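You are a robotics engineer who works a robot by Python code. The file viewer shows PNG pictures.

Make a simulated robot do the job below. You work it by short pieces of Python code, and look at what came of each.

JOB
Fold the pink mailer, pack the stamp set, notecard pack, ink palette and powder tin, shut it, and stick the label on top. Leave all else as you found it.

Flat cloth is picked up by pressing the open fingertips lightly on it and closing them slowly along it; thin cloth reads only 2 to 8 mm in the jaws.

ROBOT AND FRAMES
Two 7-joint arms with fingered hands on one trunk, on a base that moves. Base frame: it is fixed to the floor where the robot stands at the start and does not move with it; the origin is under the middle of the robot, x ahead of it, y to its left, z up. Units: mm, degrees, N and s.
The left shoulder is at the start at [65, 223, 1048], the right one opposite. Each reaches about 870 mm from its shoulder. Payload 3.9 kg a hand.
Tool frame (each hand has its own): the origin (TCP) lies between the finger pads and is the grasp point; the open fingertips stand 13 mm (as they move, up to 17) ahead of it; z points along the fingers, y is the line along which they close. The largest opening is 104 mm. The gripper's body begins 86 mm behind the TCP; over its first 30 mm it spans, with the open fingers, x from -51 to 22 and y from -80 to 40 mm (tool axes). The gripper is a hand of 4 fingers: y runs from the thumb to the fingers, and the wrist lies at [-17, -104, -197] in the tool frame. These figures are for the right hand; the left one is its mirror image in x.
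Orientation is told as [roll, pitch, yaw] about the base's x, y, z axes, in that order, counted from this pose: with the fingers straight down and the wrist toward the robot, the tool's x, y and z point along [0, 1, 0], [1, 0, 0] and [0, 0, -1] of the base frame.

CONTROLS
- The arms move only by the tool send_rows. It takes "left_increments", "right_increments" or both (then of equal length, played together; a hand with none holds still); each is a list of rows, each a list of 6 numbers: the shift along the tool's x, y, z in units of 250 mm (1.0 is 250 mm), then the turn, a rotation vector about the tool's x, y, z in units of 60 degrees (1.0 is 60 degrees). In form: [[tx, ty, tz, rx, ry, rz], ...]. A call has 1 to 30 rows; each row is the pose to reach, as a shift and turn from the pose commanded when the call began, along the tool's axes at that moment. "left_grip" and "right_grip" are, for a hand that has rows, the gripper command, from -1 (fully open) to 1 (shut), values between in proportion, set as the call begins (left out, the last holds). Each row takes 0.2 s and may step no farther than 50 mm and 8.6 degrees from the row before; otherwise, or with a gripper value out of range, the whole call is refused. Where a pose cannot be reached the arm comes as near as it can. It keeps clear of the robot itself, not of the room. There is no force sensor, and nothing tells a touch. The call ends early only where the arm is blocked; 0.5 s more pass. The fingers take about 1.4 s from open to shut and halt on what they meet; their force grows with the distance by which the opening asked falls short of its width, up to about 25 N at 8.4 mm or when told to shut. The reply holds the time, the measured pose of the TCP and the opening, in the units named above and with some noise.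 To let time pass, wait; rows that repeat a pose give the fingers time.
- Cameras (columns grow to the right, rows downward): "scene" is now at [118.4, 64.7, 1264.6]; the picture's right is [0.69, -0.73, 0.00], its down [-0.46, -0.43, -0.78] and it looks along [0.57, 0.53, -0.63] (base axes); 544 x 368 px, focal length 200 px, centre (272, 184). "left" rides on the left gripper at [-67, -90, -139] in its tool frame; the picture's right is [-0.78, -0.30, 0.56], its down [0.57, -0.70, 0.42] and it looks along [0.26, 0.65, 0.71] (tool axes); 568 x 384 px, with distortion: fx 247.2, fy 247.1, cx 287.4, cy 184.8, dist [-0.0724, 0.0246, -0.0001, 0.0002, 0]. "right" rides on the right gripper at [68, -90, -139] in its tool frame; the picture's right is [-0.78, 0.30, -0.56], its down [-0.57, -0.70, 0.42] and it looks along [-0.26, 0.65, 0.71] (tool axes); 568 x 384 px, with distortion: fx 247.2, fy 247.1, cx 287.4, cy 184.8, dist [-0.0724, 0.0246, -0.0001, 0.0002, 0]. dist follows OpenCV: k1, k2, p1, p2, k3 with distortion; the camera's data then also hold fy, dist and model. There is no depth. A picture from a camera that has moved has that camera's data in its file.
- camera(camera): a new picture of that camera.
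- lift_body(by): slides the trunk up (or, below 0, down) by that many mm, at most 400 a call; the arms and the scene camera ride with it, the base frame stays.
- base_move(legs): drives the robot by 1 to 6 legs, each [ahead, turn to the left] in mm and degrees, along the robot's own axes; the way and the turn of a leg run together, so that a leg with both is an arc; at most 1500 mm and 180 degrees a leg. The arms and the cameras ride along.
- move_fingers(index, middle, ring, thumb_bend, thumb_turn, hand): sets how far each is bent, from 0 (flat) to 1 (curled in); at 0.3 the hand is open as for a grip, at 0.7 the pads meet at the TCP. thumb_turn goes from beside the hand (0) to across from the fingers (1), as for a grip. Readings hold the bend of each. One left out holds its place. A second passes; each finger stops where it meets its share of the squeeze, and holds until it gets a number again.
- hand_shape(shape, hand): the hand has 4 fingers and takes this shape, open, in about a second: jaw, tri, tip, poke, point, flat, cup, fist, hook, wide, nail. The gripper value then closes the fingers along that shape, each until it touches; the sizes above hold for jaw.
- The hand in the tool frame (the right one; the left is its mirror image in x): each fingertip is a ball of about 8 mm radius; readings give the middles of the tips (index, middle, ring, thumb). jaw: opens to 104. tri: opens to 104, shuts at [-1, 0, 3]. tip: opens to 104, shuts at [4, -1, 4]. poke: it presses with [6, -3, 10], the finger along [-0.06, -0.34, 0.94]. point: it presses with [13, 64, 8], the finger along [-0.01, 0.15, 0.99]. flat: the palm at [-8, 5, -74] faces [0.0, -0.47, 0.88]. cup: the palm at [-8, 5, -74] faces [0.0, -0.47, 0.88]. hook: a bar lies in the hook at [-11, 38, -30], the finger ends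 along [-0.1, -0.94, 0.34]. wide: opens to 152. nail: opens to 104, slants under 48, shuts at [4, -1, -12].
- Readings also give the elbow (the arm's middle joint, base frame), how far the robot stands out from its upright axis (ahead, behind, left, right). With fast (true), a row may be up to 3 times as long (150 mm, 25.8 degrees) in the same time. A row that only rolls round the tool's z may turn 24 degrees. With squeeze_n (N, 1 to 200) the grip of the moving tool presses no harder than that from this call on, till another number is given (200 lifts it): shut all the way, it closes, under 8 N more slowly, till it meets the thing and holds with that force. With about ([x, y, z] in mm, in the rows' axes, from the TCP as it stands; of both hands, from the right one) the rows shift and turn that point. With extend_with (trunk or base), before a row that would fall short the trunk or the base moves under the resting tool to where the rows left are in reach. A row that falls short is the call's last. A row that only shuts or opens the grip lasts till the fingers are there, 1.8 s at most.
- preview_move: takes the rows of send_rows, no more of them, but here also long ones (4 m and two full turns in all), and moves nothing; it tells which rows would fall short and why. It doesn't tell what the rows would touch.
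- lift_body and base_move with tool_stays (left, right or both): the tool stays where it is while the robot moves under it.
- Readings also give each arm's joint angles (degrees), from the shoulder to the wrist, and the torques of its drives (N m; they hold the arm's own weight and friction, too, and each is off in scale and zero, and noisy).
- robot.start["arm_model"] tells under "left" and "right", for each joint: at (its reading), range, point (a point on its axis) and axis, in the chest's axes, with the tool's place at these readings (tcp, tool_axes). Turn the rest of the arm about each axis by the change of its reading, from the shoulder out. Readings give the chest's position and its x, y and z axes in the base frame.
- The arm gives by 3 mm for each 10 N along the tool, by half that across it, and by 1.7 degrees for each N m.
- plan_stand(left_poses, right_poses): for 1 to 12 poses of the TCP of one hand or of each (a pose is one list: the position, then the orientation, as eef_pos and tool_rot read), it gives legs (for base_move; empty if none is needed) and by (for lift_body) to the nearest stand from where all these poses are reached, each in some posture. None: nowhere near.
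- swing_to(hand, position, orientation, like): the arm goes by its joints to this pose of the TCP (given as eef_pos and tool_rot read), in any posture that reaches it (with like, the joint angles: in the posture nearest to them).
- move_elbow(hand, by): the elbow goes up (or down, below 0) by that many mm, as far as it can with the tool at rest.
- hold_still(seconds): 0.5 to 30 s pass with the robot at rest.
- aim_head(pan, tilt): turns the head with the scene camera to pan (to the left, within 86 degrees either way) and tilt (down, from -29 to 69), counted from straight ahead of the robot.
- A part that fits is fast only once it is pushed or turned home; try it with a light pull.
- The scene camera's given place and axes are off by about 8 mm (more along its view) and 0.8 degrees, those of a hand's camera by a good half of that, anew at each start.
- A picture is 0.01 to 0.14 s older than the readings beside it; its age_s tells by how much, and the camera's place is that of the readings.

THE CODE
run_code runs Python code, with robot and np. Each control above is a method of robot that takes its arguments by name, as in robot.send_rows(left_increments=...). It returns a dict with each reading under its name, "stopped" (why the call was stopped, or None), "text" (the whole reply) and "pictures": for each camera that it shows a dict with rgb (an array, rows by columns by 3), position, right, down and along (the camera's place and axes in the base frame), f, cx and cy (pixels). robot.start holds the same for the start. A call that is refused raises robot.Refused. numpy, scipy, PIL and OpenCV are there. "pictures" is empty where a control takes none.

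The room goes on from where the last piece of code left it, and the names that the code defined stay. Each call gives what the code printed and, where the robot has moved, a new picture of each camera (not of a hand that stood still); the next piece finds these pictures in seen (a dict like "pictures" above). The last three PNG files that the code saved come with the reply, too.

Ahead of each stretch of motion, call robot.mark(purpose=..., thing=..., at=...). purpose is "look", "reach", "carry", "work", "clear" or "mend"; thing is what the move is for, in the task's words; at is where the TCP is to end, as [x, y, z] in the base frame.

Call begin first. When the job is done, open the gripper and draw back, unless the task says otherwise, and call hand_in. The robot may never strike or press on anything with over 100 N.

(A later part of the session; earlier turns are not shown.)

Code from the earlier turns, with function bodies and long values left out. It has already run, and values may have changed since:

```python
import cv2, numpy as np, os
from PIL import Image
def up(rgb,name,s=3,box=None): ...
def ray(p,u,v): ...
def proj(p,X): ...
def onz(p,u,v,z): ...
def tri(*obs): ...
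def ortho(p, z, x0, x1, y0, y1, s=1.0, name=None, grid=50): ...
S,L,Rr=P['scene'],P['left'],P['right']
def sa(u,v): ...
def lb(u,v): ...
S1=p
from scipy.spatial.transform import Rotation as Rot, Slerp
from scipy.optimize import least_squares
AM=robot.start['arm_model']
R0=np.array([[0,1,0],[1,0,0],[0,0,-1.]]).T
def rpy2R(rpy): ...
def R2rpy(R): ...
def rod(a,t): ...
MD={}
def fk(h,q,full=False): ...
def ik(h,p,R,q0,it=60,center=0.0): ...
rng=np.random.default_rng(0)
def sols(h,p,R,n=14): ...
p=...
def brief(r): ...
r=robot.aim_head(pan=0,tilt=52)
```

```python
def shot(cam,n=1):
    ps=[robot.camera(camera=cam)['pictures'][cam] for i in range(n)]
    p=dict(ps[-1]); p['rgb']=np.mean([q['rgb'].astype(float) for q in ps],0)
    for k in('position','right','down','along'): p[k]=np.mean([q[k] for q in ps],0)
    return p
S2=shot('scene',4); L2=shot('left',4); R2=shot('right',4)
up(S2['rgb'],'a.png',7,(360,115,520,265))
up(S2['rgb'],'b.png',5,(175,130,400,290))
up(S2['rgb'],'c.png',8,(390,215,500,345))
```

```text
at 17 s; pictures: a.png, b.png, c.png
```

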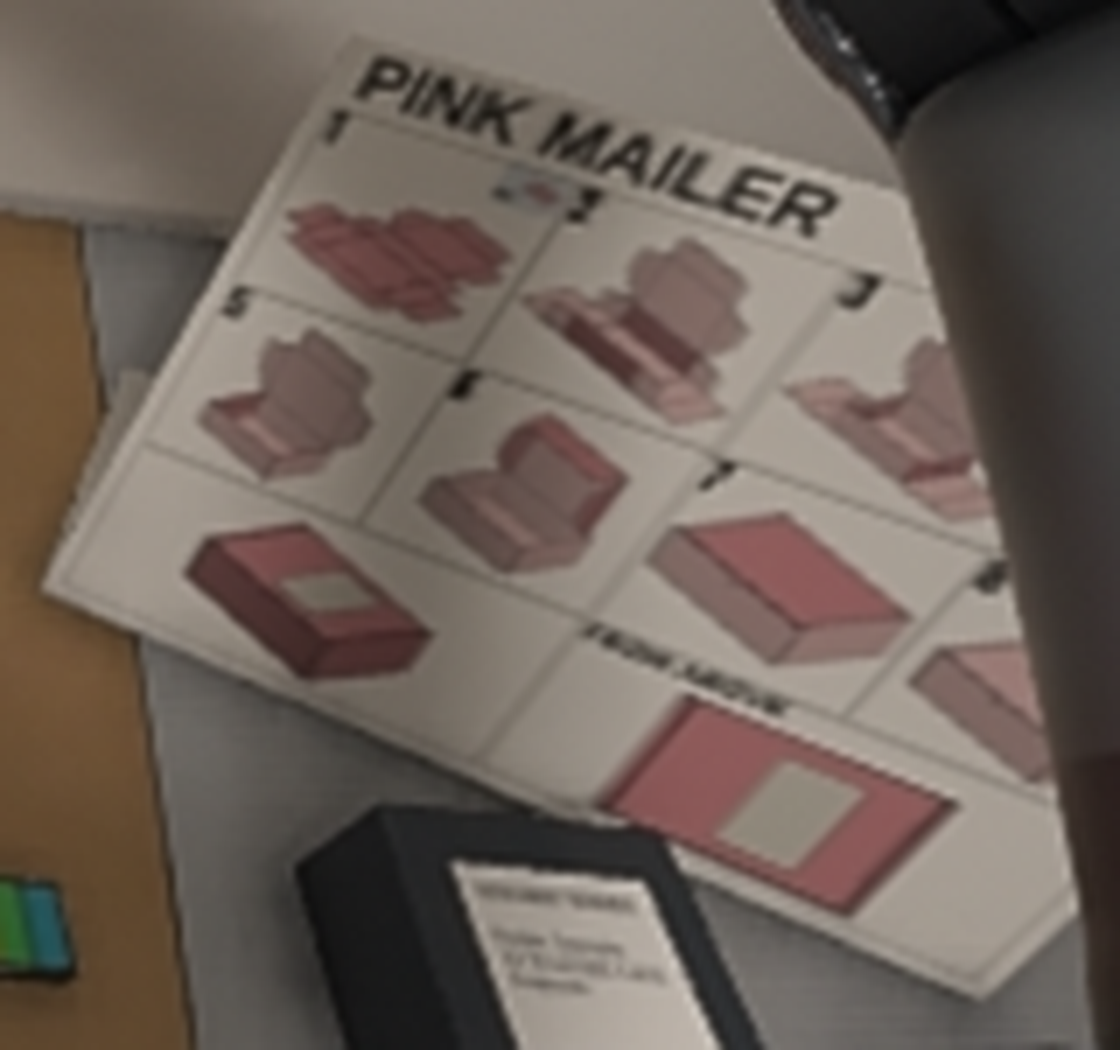

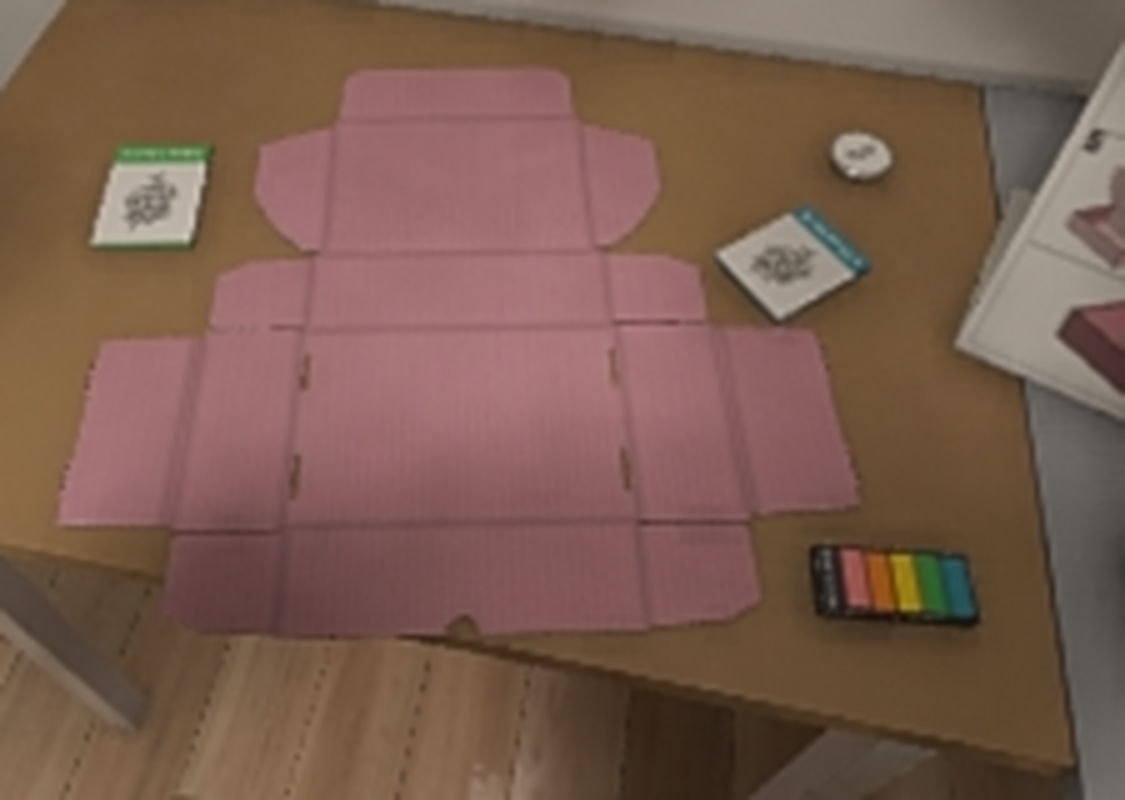

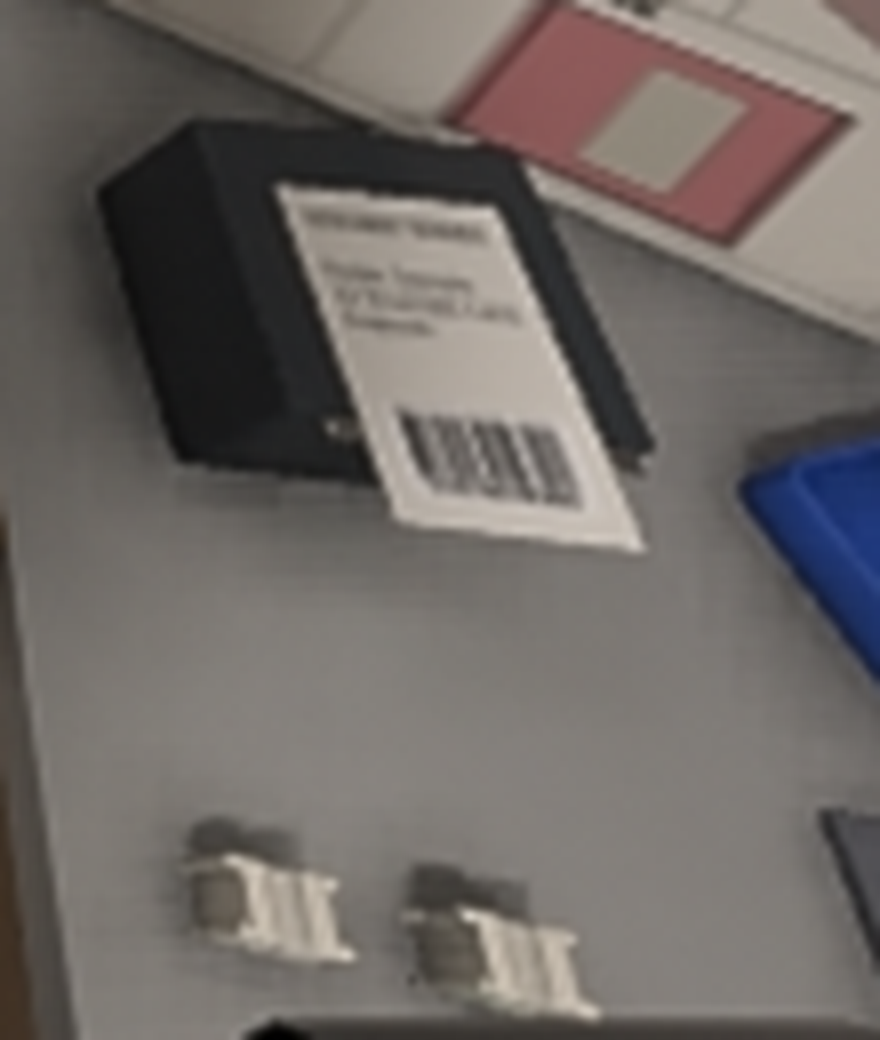

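```python
TH=np.radians(24.5); WO=np.array([722.,440,0])
WR=np.array([[np.cos(TH),-np.sin(TH),0],[np.sin(TH),np.cos(TH),0],[0,0,1]])  # columns u,v,z
def toW(X): return (np.asarray(X,float)-WO)@WR
def frW(X): return np.asarray(X,float)@WR.T+WO
CAL={'scene':np.zeros(6),'left':np.zeros(6),'right':np.zeros(6)}
def W(p,cam,cal=None):
    c=CAL[cam] if cal is None else cal
    q=dict(p); A=np.array([p['right'],p['down'],p['along']],float).T
    U,_,Vt=np.linalg.svd(A); A=U@Vt
    pos=np.array(p['position'],float)+A@c[:3]; A=A@Rot.from_rotvec(np.radians(c[3:])).as_matrix()
    q['position']=toW(pos); A=WR.T@A; q['right'],q['down'],q['along']=A.T
    return q
ortho(W(S2,'scene'),805,-450,450,-200,420,1.4,'a.png')
ortho(W(R2,'right'),805,-450,450,-200,420,1.4,'b.png')
ortho(W(L2,'left'),805,-450,450,-200,420,1.4,'c.png');
```

```text
at 17 s; pictures: a.png, b.png, c.png
```

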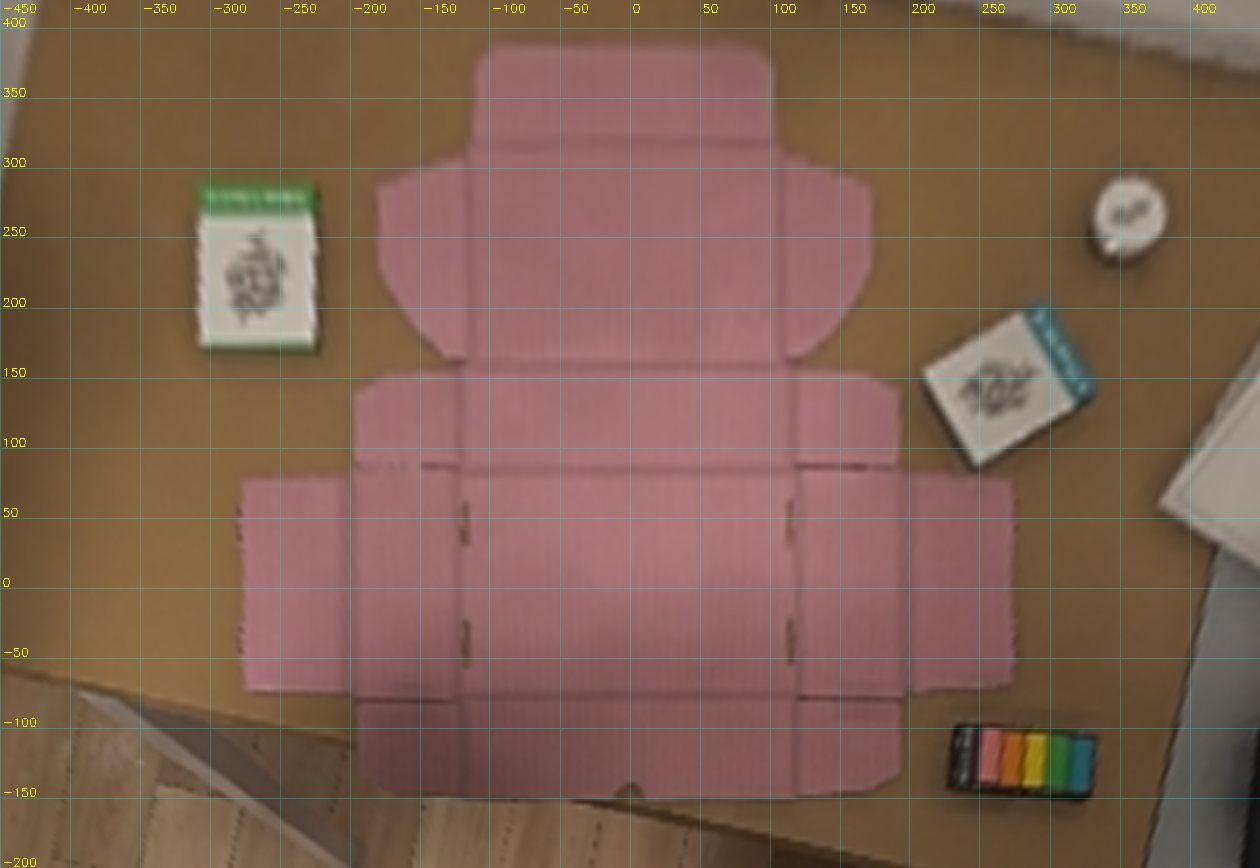

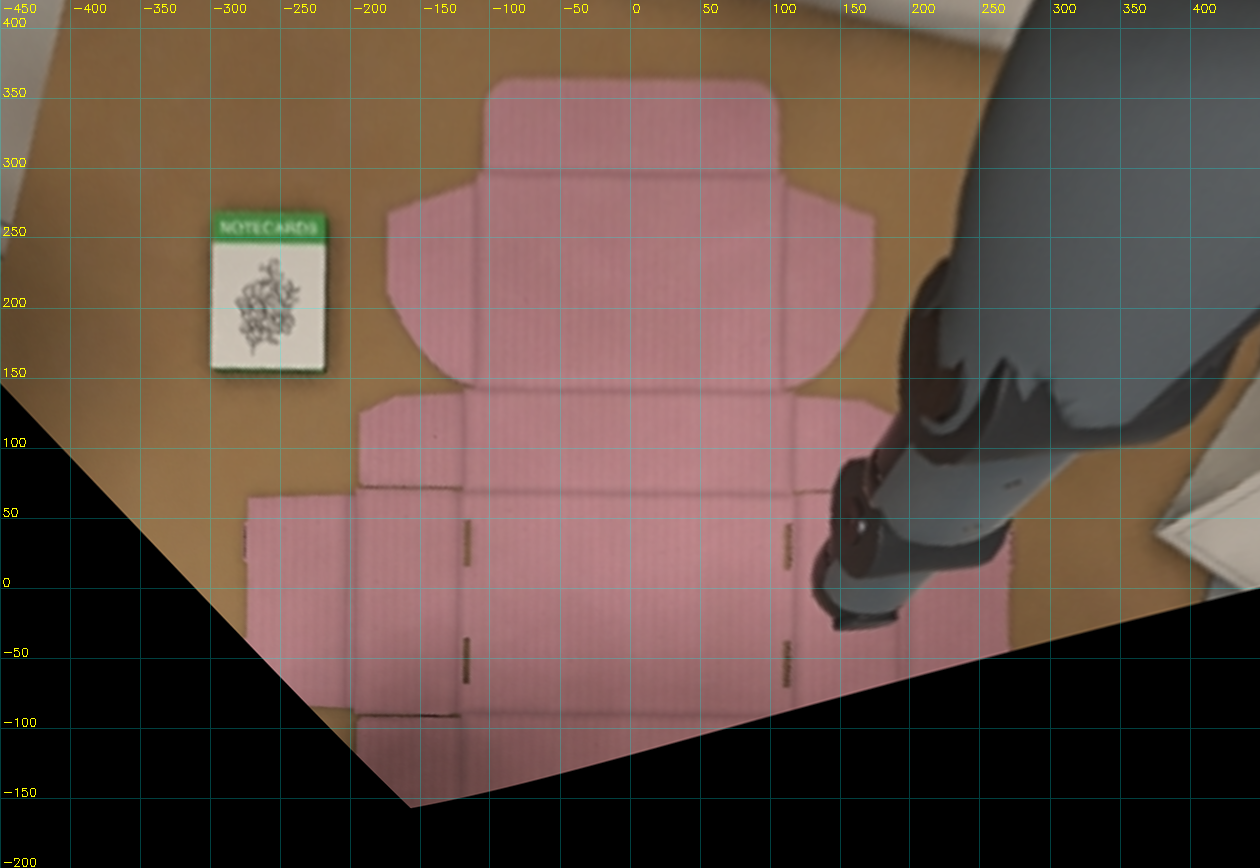

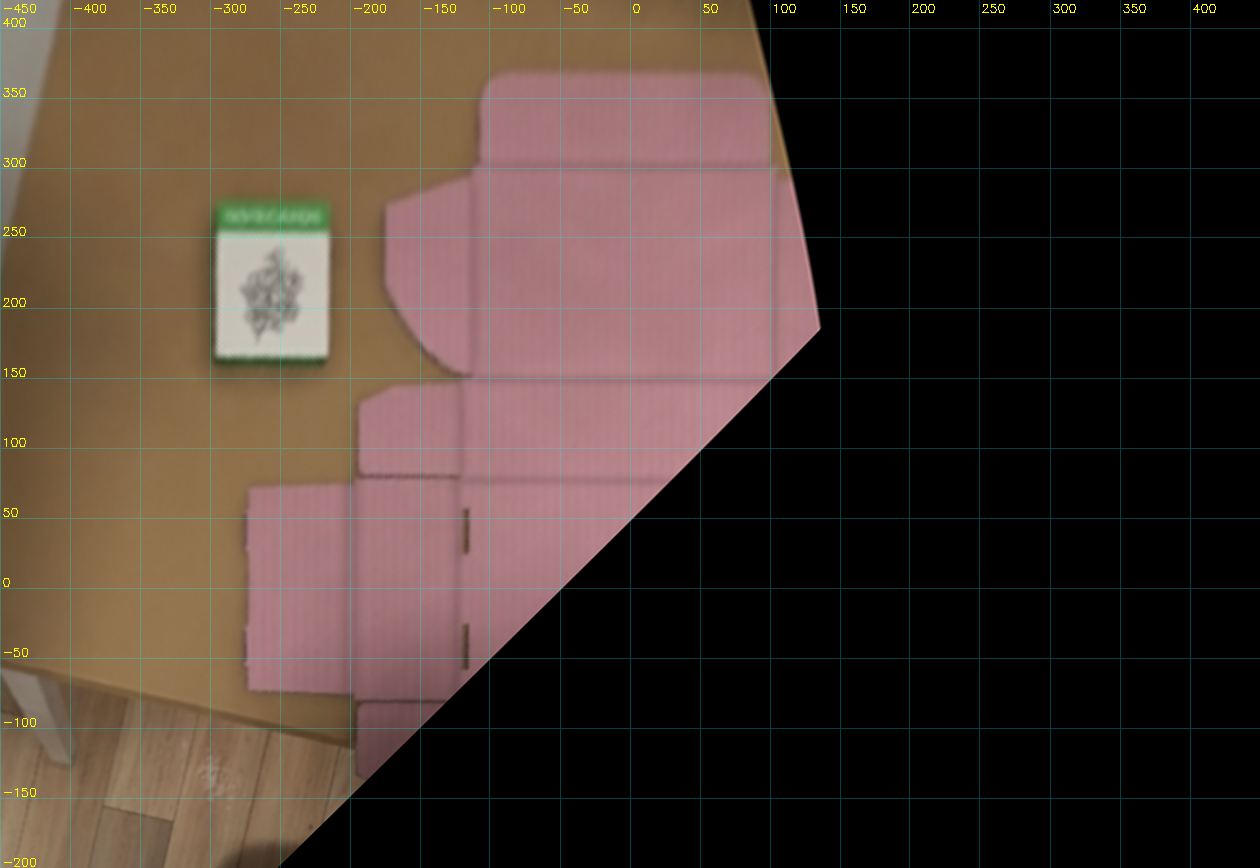

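```python
def feat(im):
    im=im.astype(np.float32)+1
    pk=np.clip((im[...,2]/im[...,1]-0.6)/0.45,0,1)
    g=im.mean(-1); d=g/ (cv2.GaussianBlur(g,(0,0),10))
    return pk,d
BX=(-330,330,-180,410)
views=[('scene',S2,0),('right',R2,0),('left',L2,0),('scene',S,1),('left',L,1),('right',Rr,1),('scene',S1,1)]
def valid(p,z,box,s):
    xs=np.arange(box[0],box[1],1/s); ys=np.arange(box[3],box[2],-1/s); X,Y=np.meshgrid(xs,ys)
    uv=proj(p,np.stack([X,Y,np.full_like(X,z)],-1)); h,w=p['rgb'].shape[:2]
    return (uv[...,0]>1)&(uv[...,0]<w-2)&(uv[...,1]>1)&(uv[...,1]<h-2)
ims=[ortho(W(p,c),805,*BX,1,grid=0) for c,p,_ in views]
Image.fromarray(np.vstack([np.hstack(ims[3:5]),np.hstack(ims[5:7])])).save('a.png')
ortho(W(R2,'right'),805,-290,-80,-130,160,4,'b.png',20)
ortho(W(L,'left'),805,-290,-80,-160,130,4,'c.png',20);
```

```text
at 17 s; pictures: a.png, b.png, c.png
```

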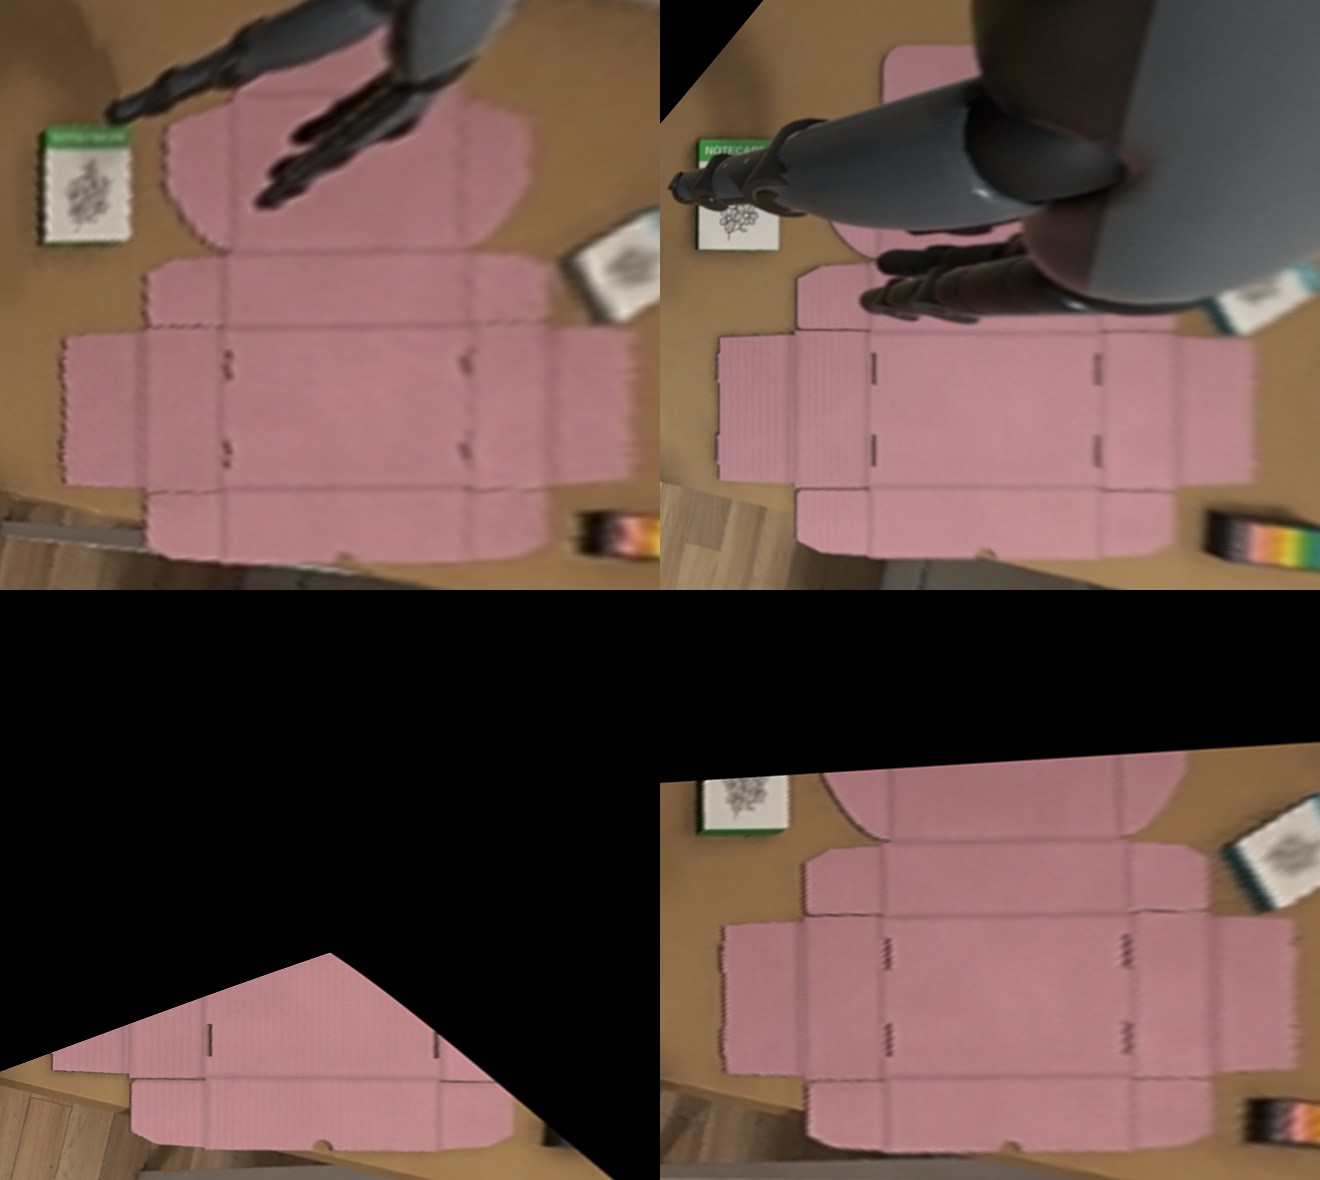

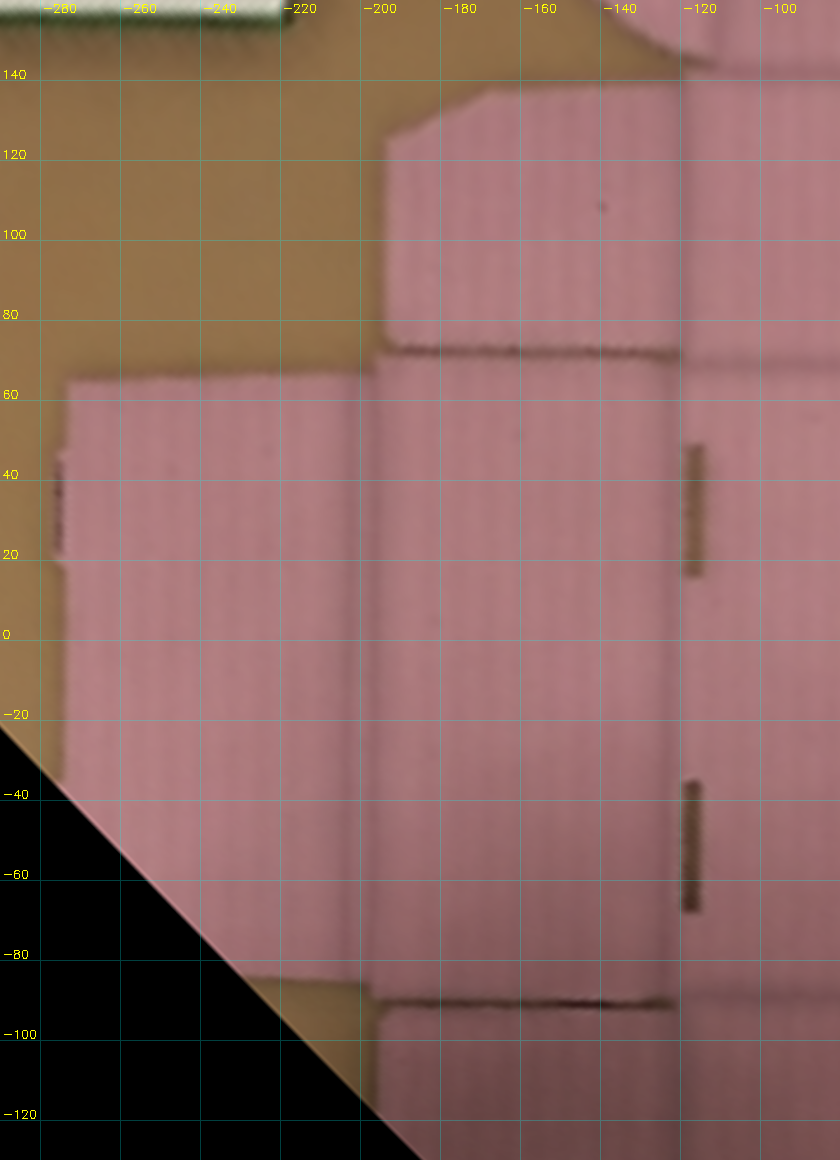

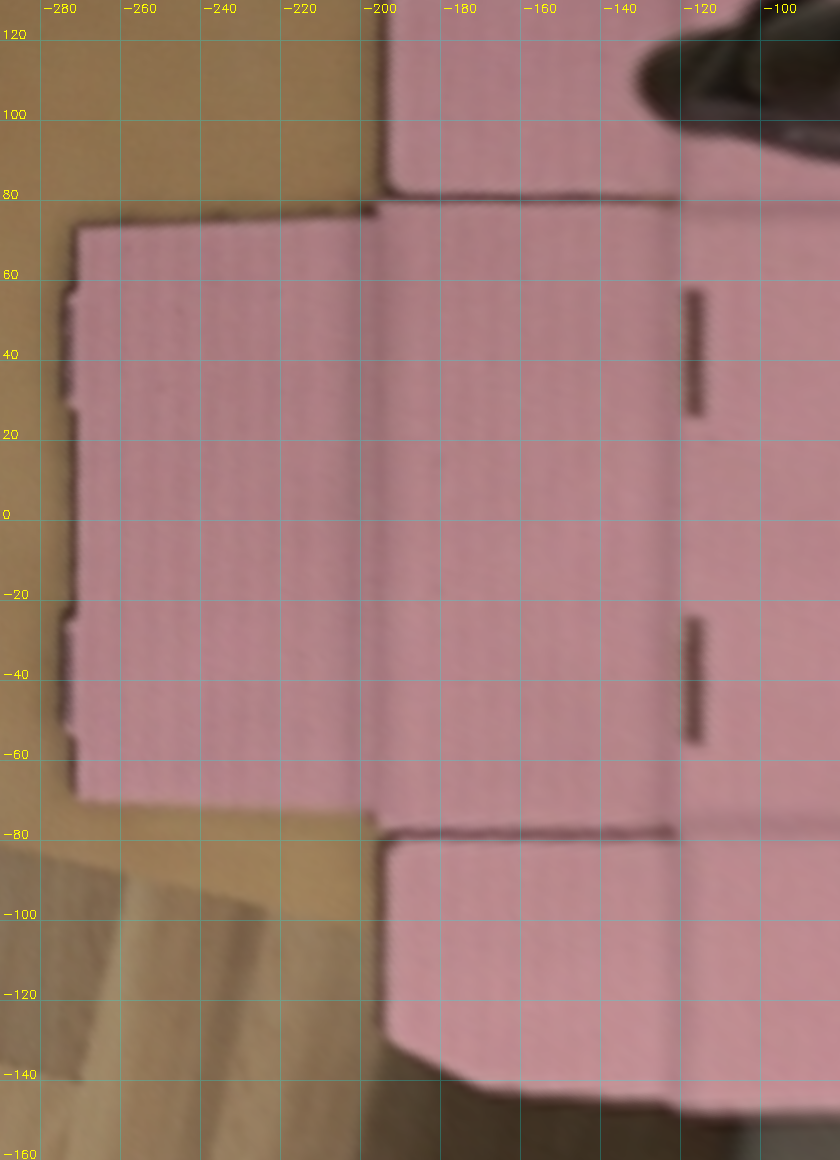

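```python
def o1(px,py): return (px/1.4-450,420-py/1.4)
def o2(px,py,ox=0,oy=0): return (px-ox-330,410-(py-oy))
OB=[]
def add(i,f,**k):
    c,p,st=views[i]
    for n,xy in k.items():
        OB.append((c,p,st,n,proj(W(p,c,np.zeros(6)),[*f(*xy),805])))
add(0,o1,sLB=(464,524),sLF=(465,641),sRB=(791,523),sRF=(791,641),iLB=(242,478),iLF=(246,690),iRB=(1012,480),iRF=(1014,686),n=(629,783),dL=(377,185),dR=(870,183),tL=(471,148),tR=(778,147))
add(1,o1,sLB=(467,543),sLF=(466,661),sRB=(789,546),sRF=(787,664),iLB=(248,497),dL=(387,214),dR=(874,216),tL=(479,174),tR=(784,175))
add(2,o1,sLB=(466,531),sLF=(465,647),iLB=(249,487),iLF=(249,690),dL=(386,206),tL=(475,168))
add(3,o2,sLB=(228,365),sLF=(227,454),sRB=(465,362),sRF=(464,453),iLB=(66,337),iLF=(67,484),iRF=(633,479),n=(345,551),dL=(168,127),dR=(529,119))
add(4,lambda x,y:o2(x,y,660),sLB=(873.5,368.5),sLF=(873.5,450.5),sRB=(1098,369),sRF=(1098,451),iLB=(719.5,336.5),iLF=(719.5,480),iRF=(1254,483),iRB=(1254,338),n=(987,549))
add(5,lambda x,y:o2(x,y,0,590),sLF=(210,1040),sRF=(436.5,1042),iLF=(53,1070),n=(323,1140))
add(6,lambda x,y:o2(x,y,660,590),sLB=(888,953),sLF=(888.5,1039.5),sRB=(1126,951),sRF=(1128,1038),iLB=(725,927),iLF=(727,1074),iRB=(1294,918),iRF=(1297,1070),n=(1012,1141))
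def mp(n,g):
    s={'L':-1,'R':1}.get(n[1:2],0); f={'B':1,'F':-1}.get(n[2:3],0)
    return {'s':(s*g[0],f*g[1]),'i':(s*g[2],f*g[3]),'n':(0,g[4]),'d':(s*g[5],g[6]),'t':(s*g[7],g[8])}[n[0]]
def Rz(a): a=np.radians(a); return np.array([[np.cos(a),-np.sin(a),0],[np.sin(a),np.cos(a),0],[0,0,1]])
def res(x,ret=False):
    cal={'scene':x[0:6],'left':x[6:12],'right':x[12:18]}; pose=x[18:22]; g=x[22:31]; od=x[31:34]
    r=[]
    for c,p,st,n,uv in OB:
        X=Rz(pose[3])@np.array([*mp(n,g),0])+pose[:3]
        if st==1: X=Rz(od[2])@X+[od[0],od[1],0]
        r+=list((proj(W(p,c,cal[c]),X)-uv)/0.5)
    if ret: return np.array(r)
    return np.r_[r,x[0:3]/6,x[3:6]/0.6,x[6:9]/3,x[9:12]/0.35,x[12:15]/3,x[15:18]/0.35,od/[2,2,0.2]]
x0=np.r_[np.zeros(18),0,0,805,0,114,42,272,73,-140,173,275,109,303,0,0,0]
s=least_squares(res,x0); x=s.x; sd=np.sqrt(np.diag(np.linalg.inv(s.jac.T@s.jac)))
np.set_printoptions(suppress=True,precision=2,linewidth=160)
print(x[:18].reshape(3,6),x[18:22],sd[18:22],x[22:31],x[31:],res(x,True).std()*0.5,sep='\n')
CAL={'scene':x[0:6].copy(),'left':x[6:12].copy(),'right':x[12:18].copy()}
ortho(W(R2,'right'),x[20],-330,330,-180,410,2,'a.png',20)
ortho(W(S2,'scene'),x[20],-450,650,-350,450,1.2,'b.png',50);
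```

```text
[[-6.52  1.23  5.5  -0.63  0.64  0.21]
 [ 0.48 -1.42 -4.14 -0.13 -0.02  0.29]
 [ 3.83 -1.78  7.59  0.12 -0.18  0.02]]
[  0.43  -3.45 801.73  -0.32]
[1.21 1.08 2.36 0.16]
[ 114.77   42.06  271.54   73.14 -141.4   173.47  277.24  108.64  305.39]
[0.57 0.31 0.04]
0.3063279528780557
at 17 s; pictures: a.png, b.png
```

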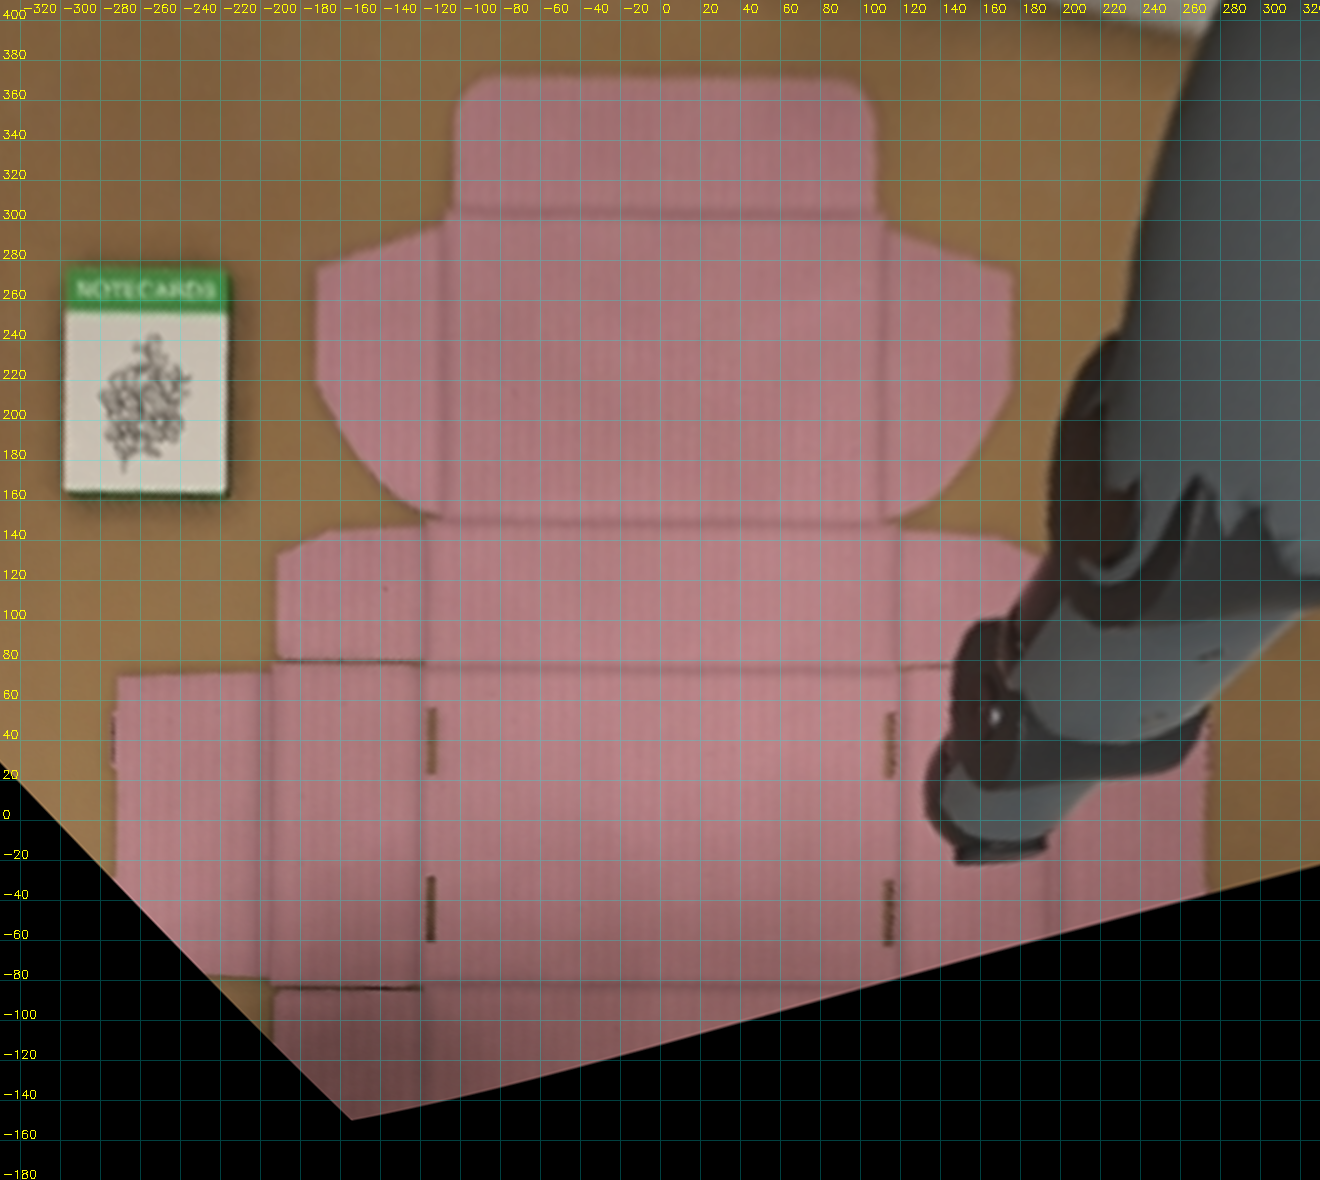

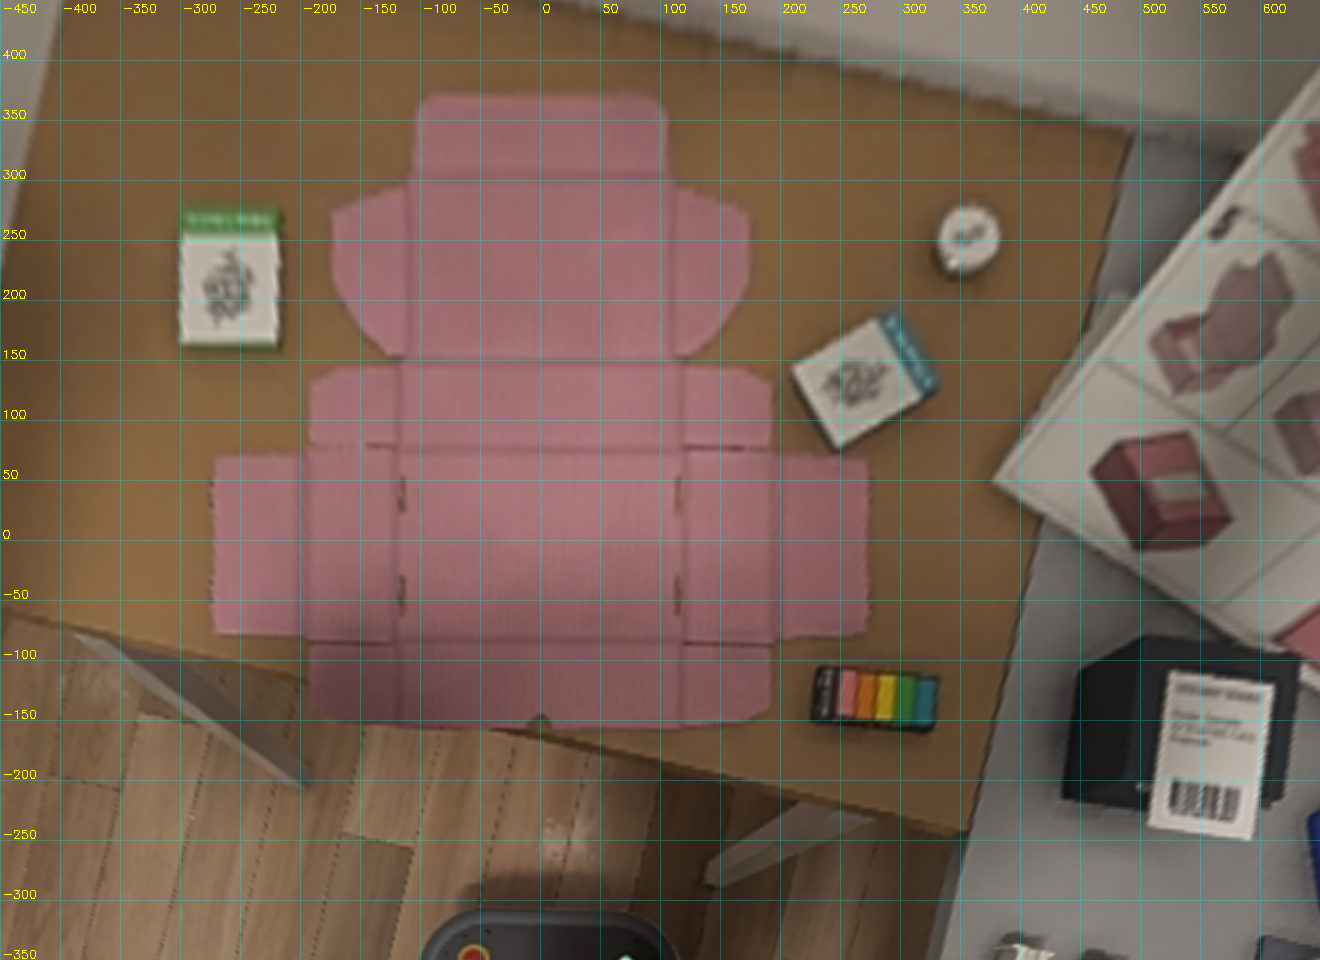

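```python
def crop(p,box,s): 
    im=Image.fromarray(np.clip(np.asarray(p['rgb'],float),0,255).astype(np.uint8)).crop(box)
    return np.array(im.resize((int(im.width*s),int(im.height*s)),Image.BICUBIC))
def gam(a,g=0.6): return (255*(a/255.)**g).astype(np.uint8)
a=np.hstack([gam(crop(R2,(220,290,300,370),8)),gam(crop(R2,(275,130,355,210),8))])
b=np.hstack([gam(crop(L2,(265,265,345,345),8)),gam(crop(L2,(220,125,300,205),8))])
Image.fromarray(np.vstack([a,b])).save('a.png')
Image.fromarray(np.hstack([gam(crop(S2,(150,0,300,135),5)),gam(crop(S,(170,80,270,215),5))])).save('b.png')
Image.fromarray(np.hstack([gam(crop(S1,(65,0,245,140),4)),gam(crop(S,(395,85,544,225),4))])).save('c.png')
```

```text
at 17 s; pictures: a.png, b.png, c.png
```

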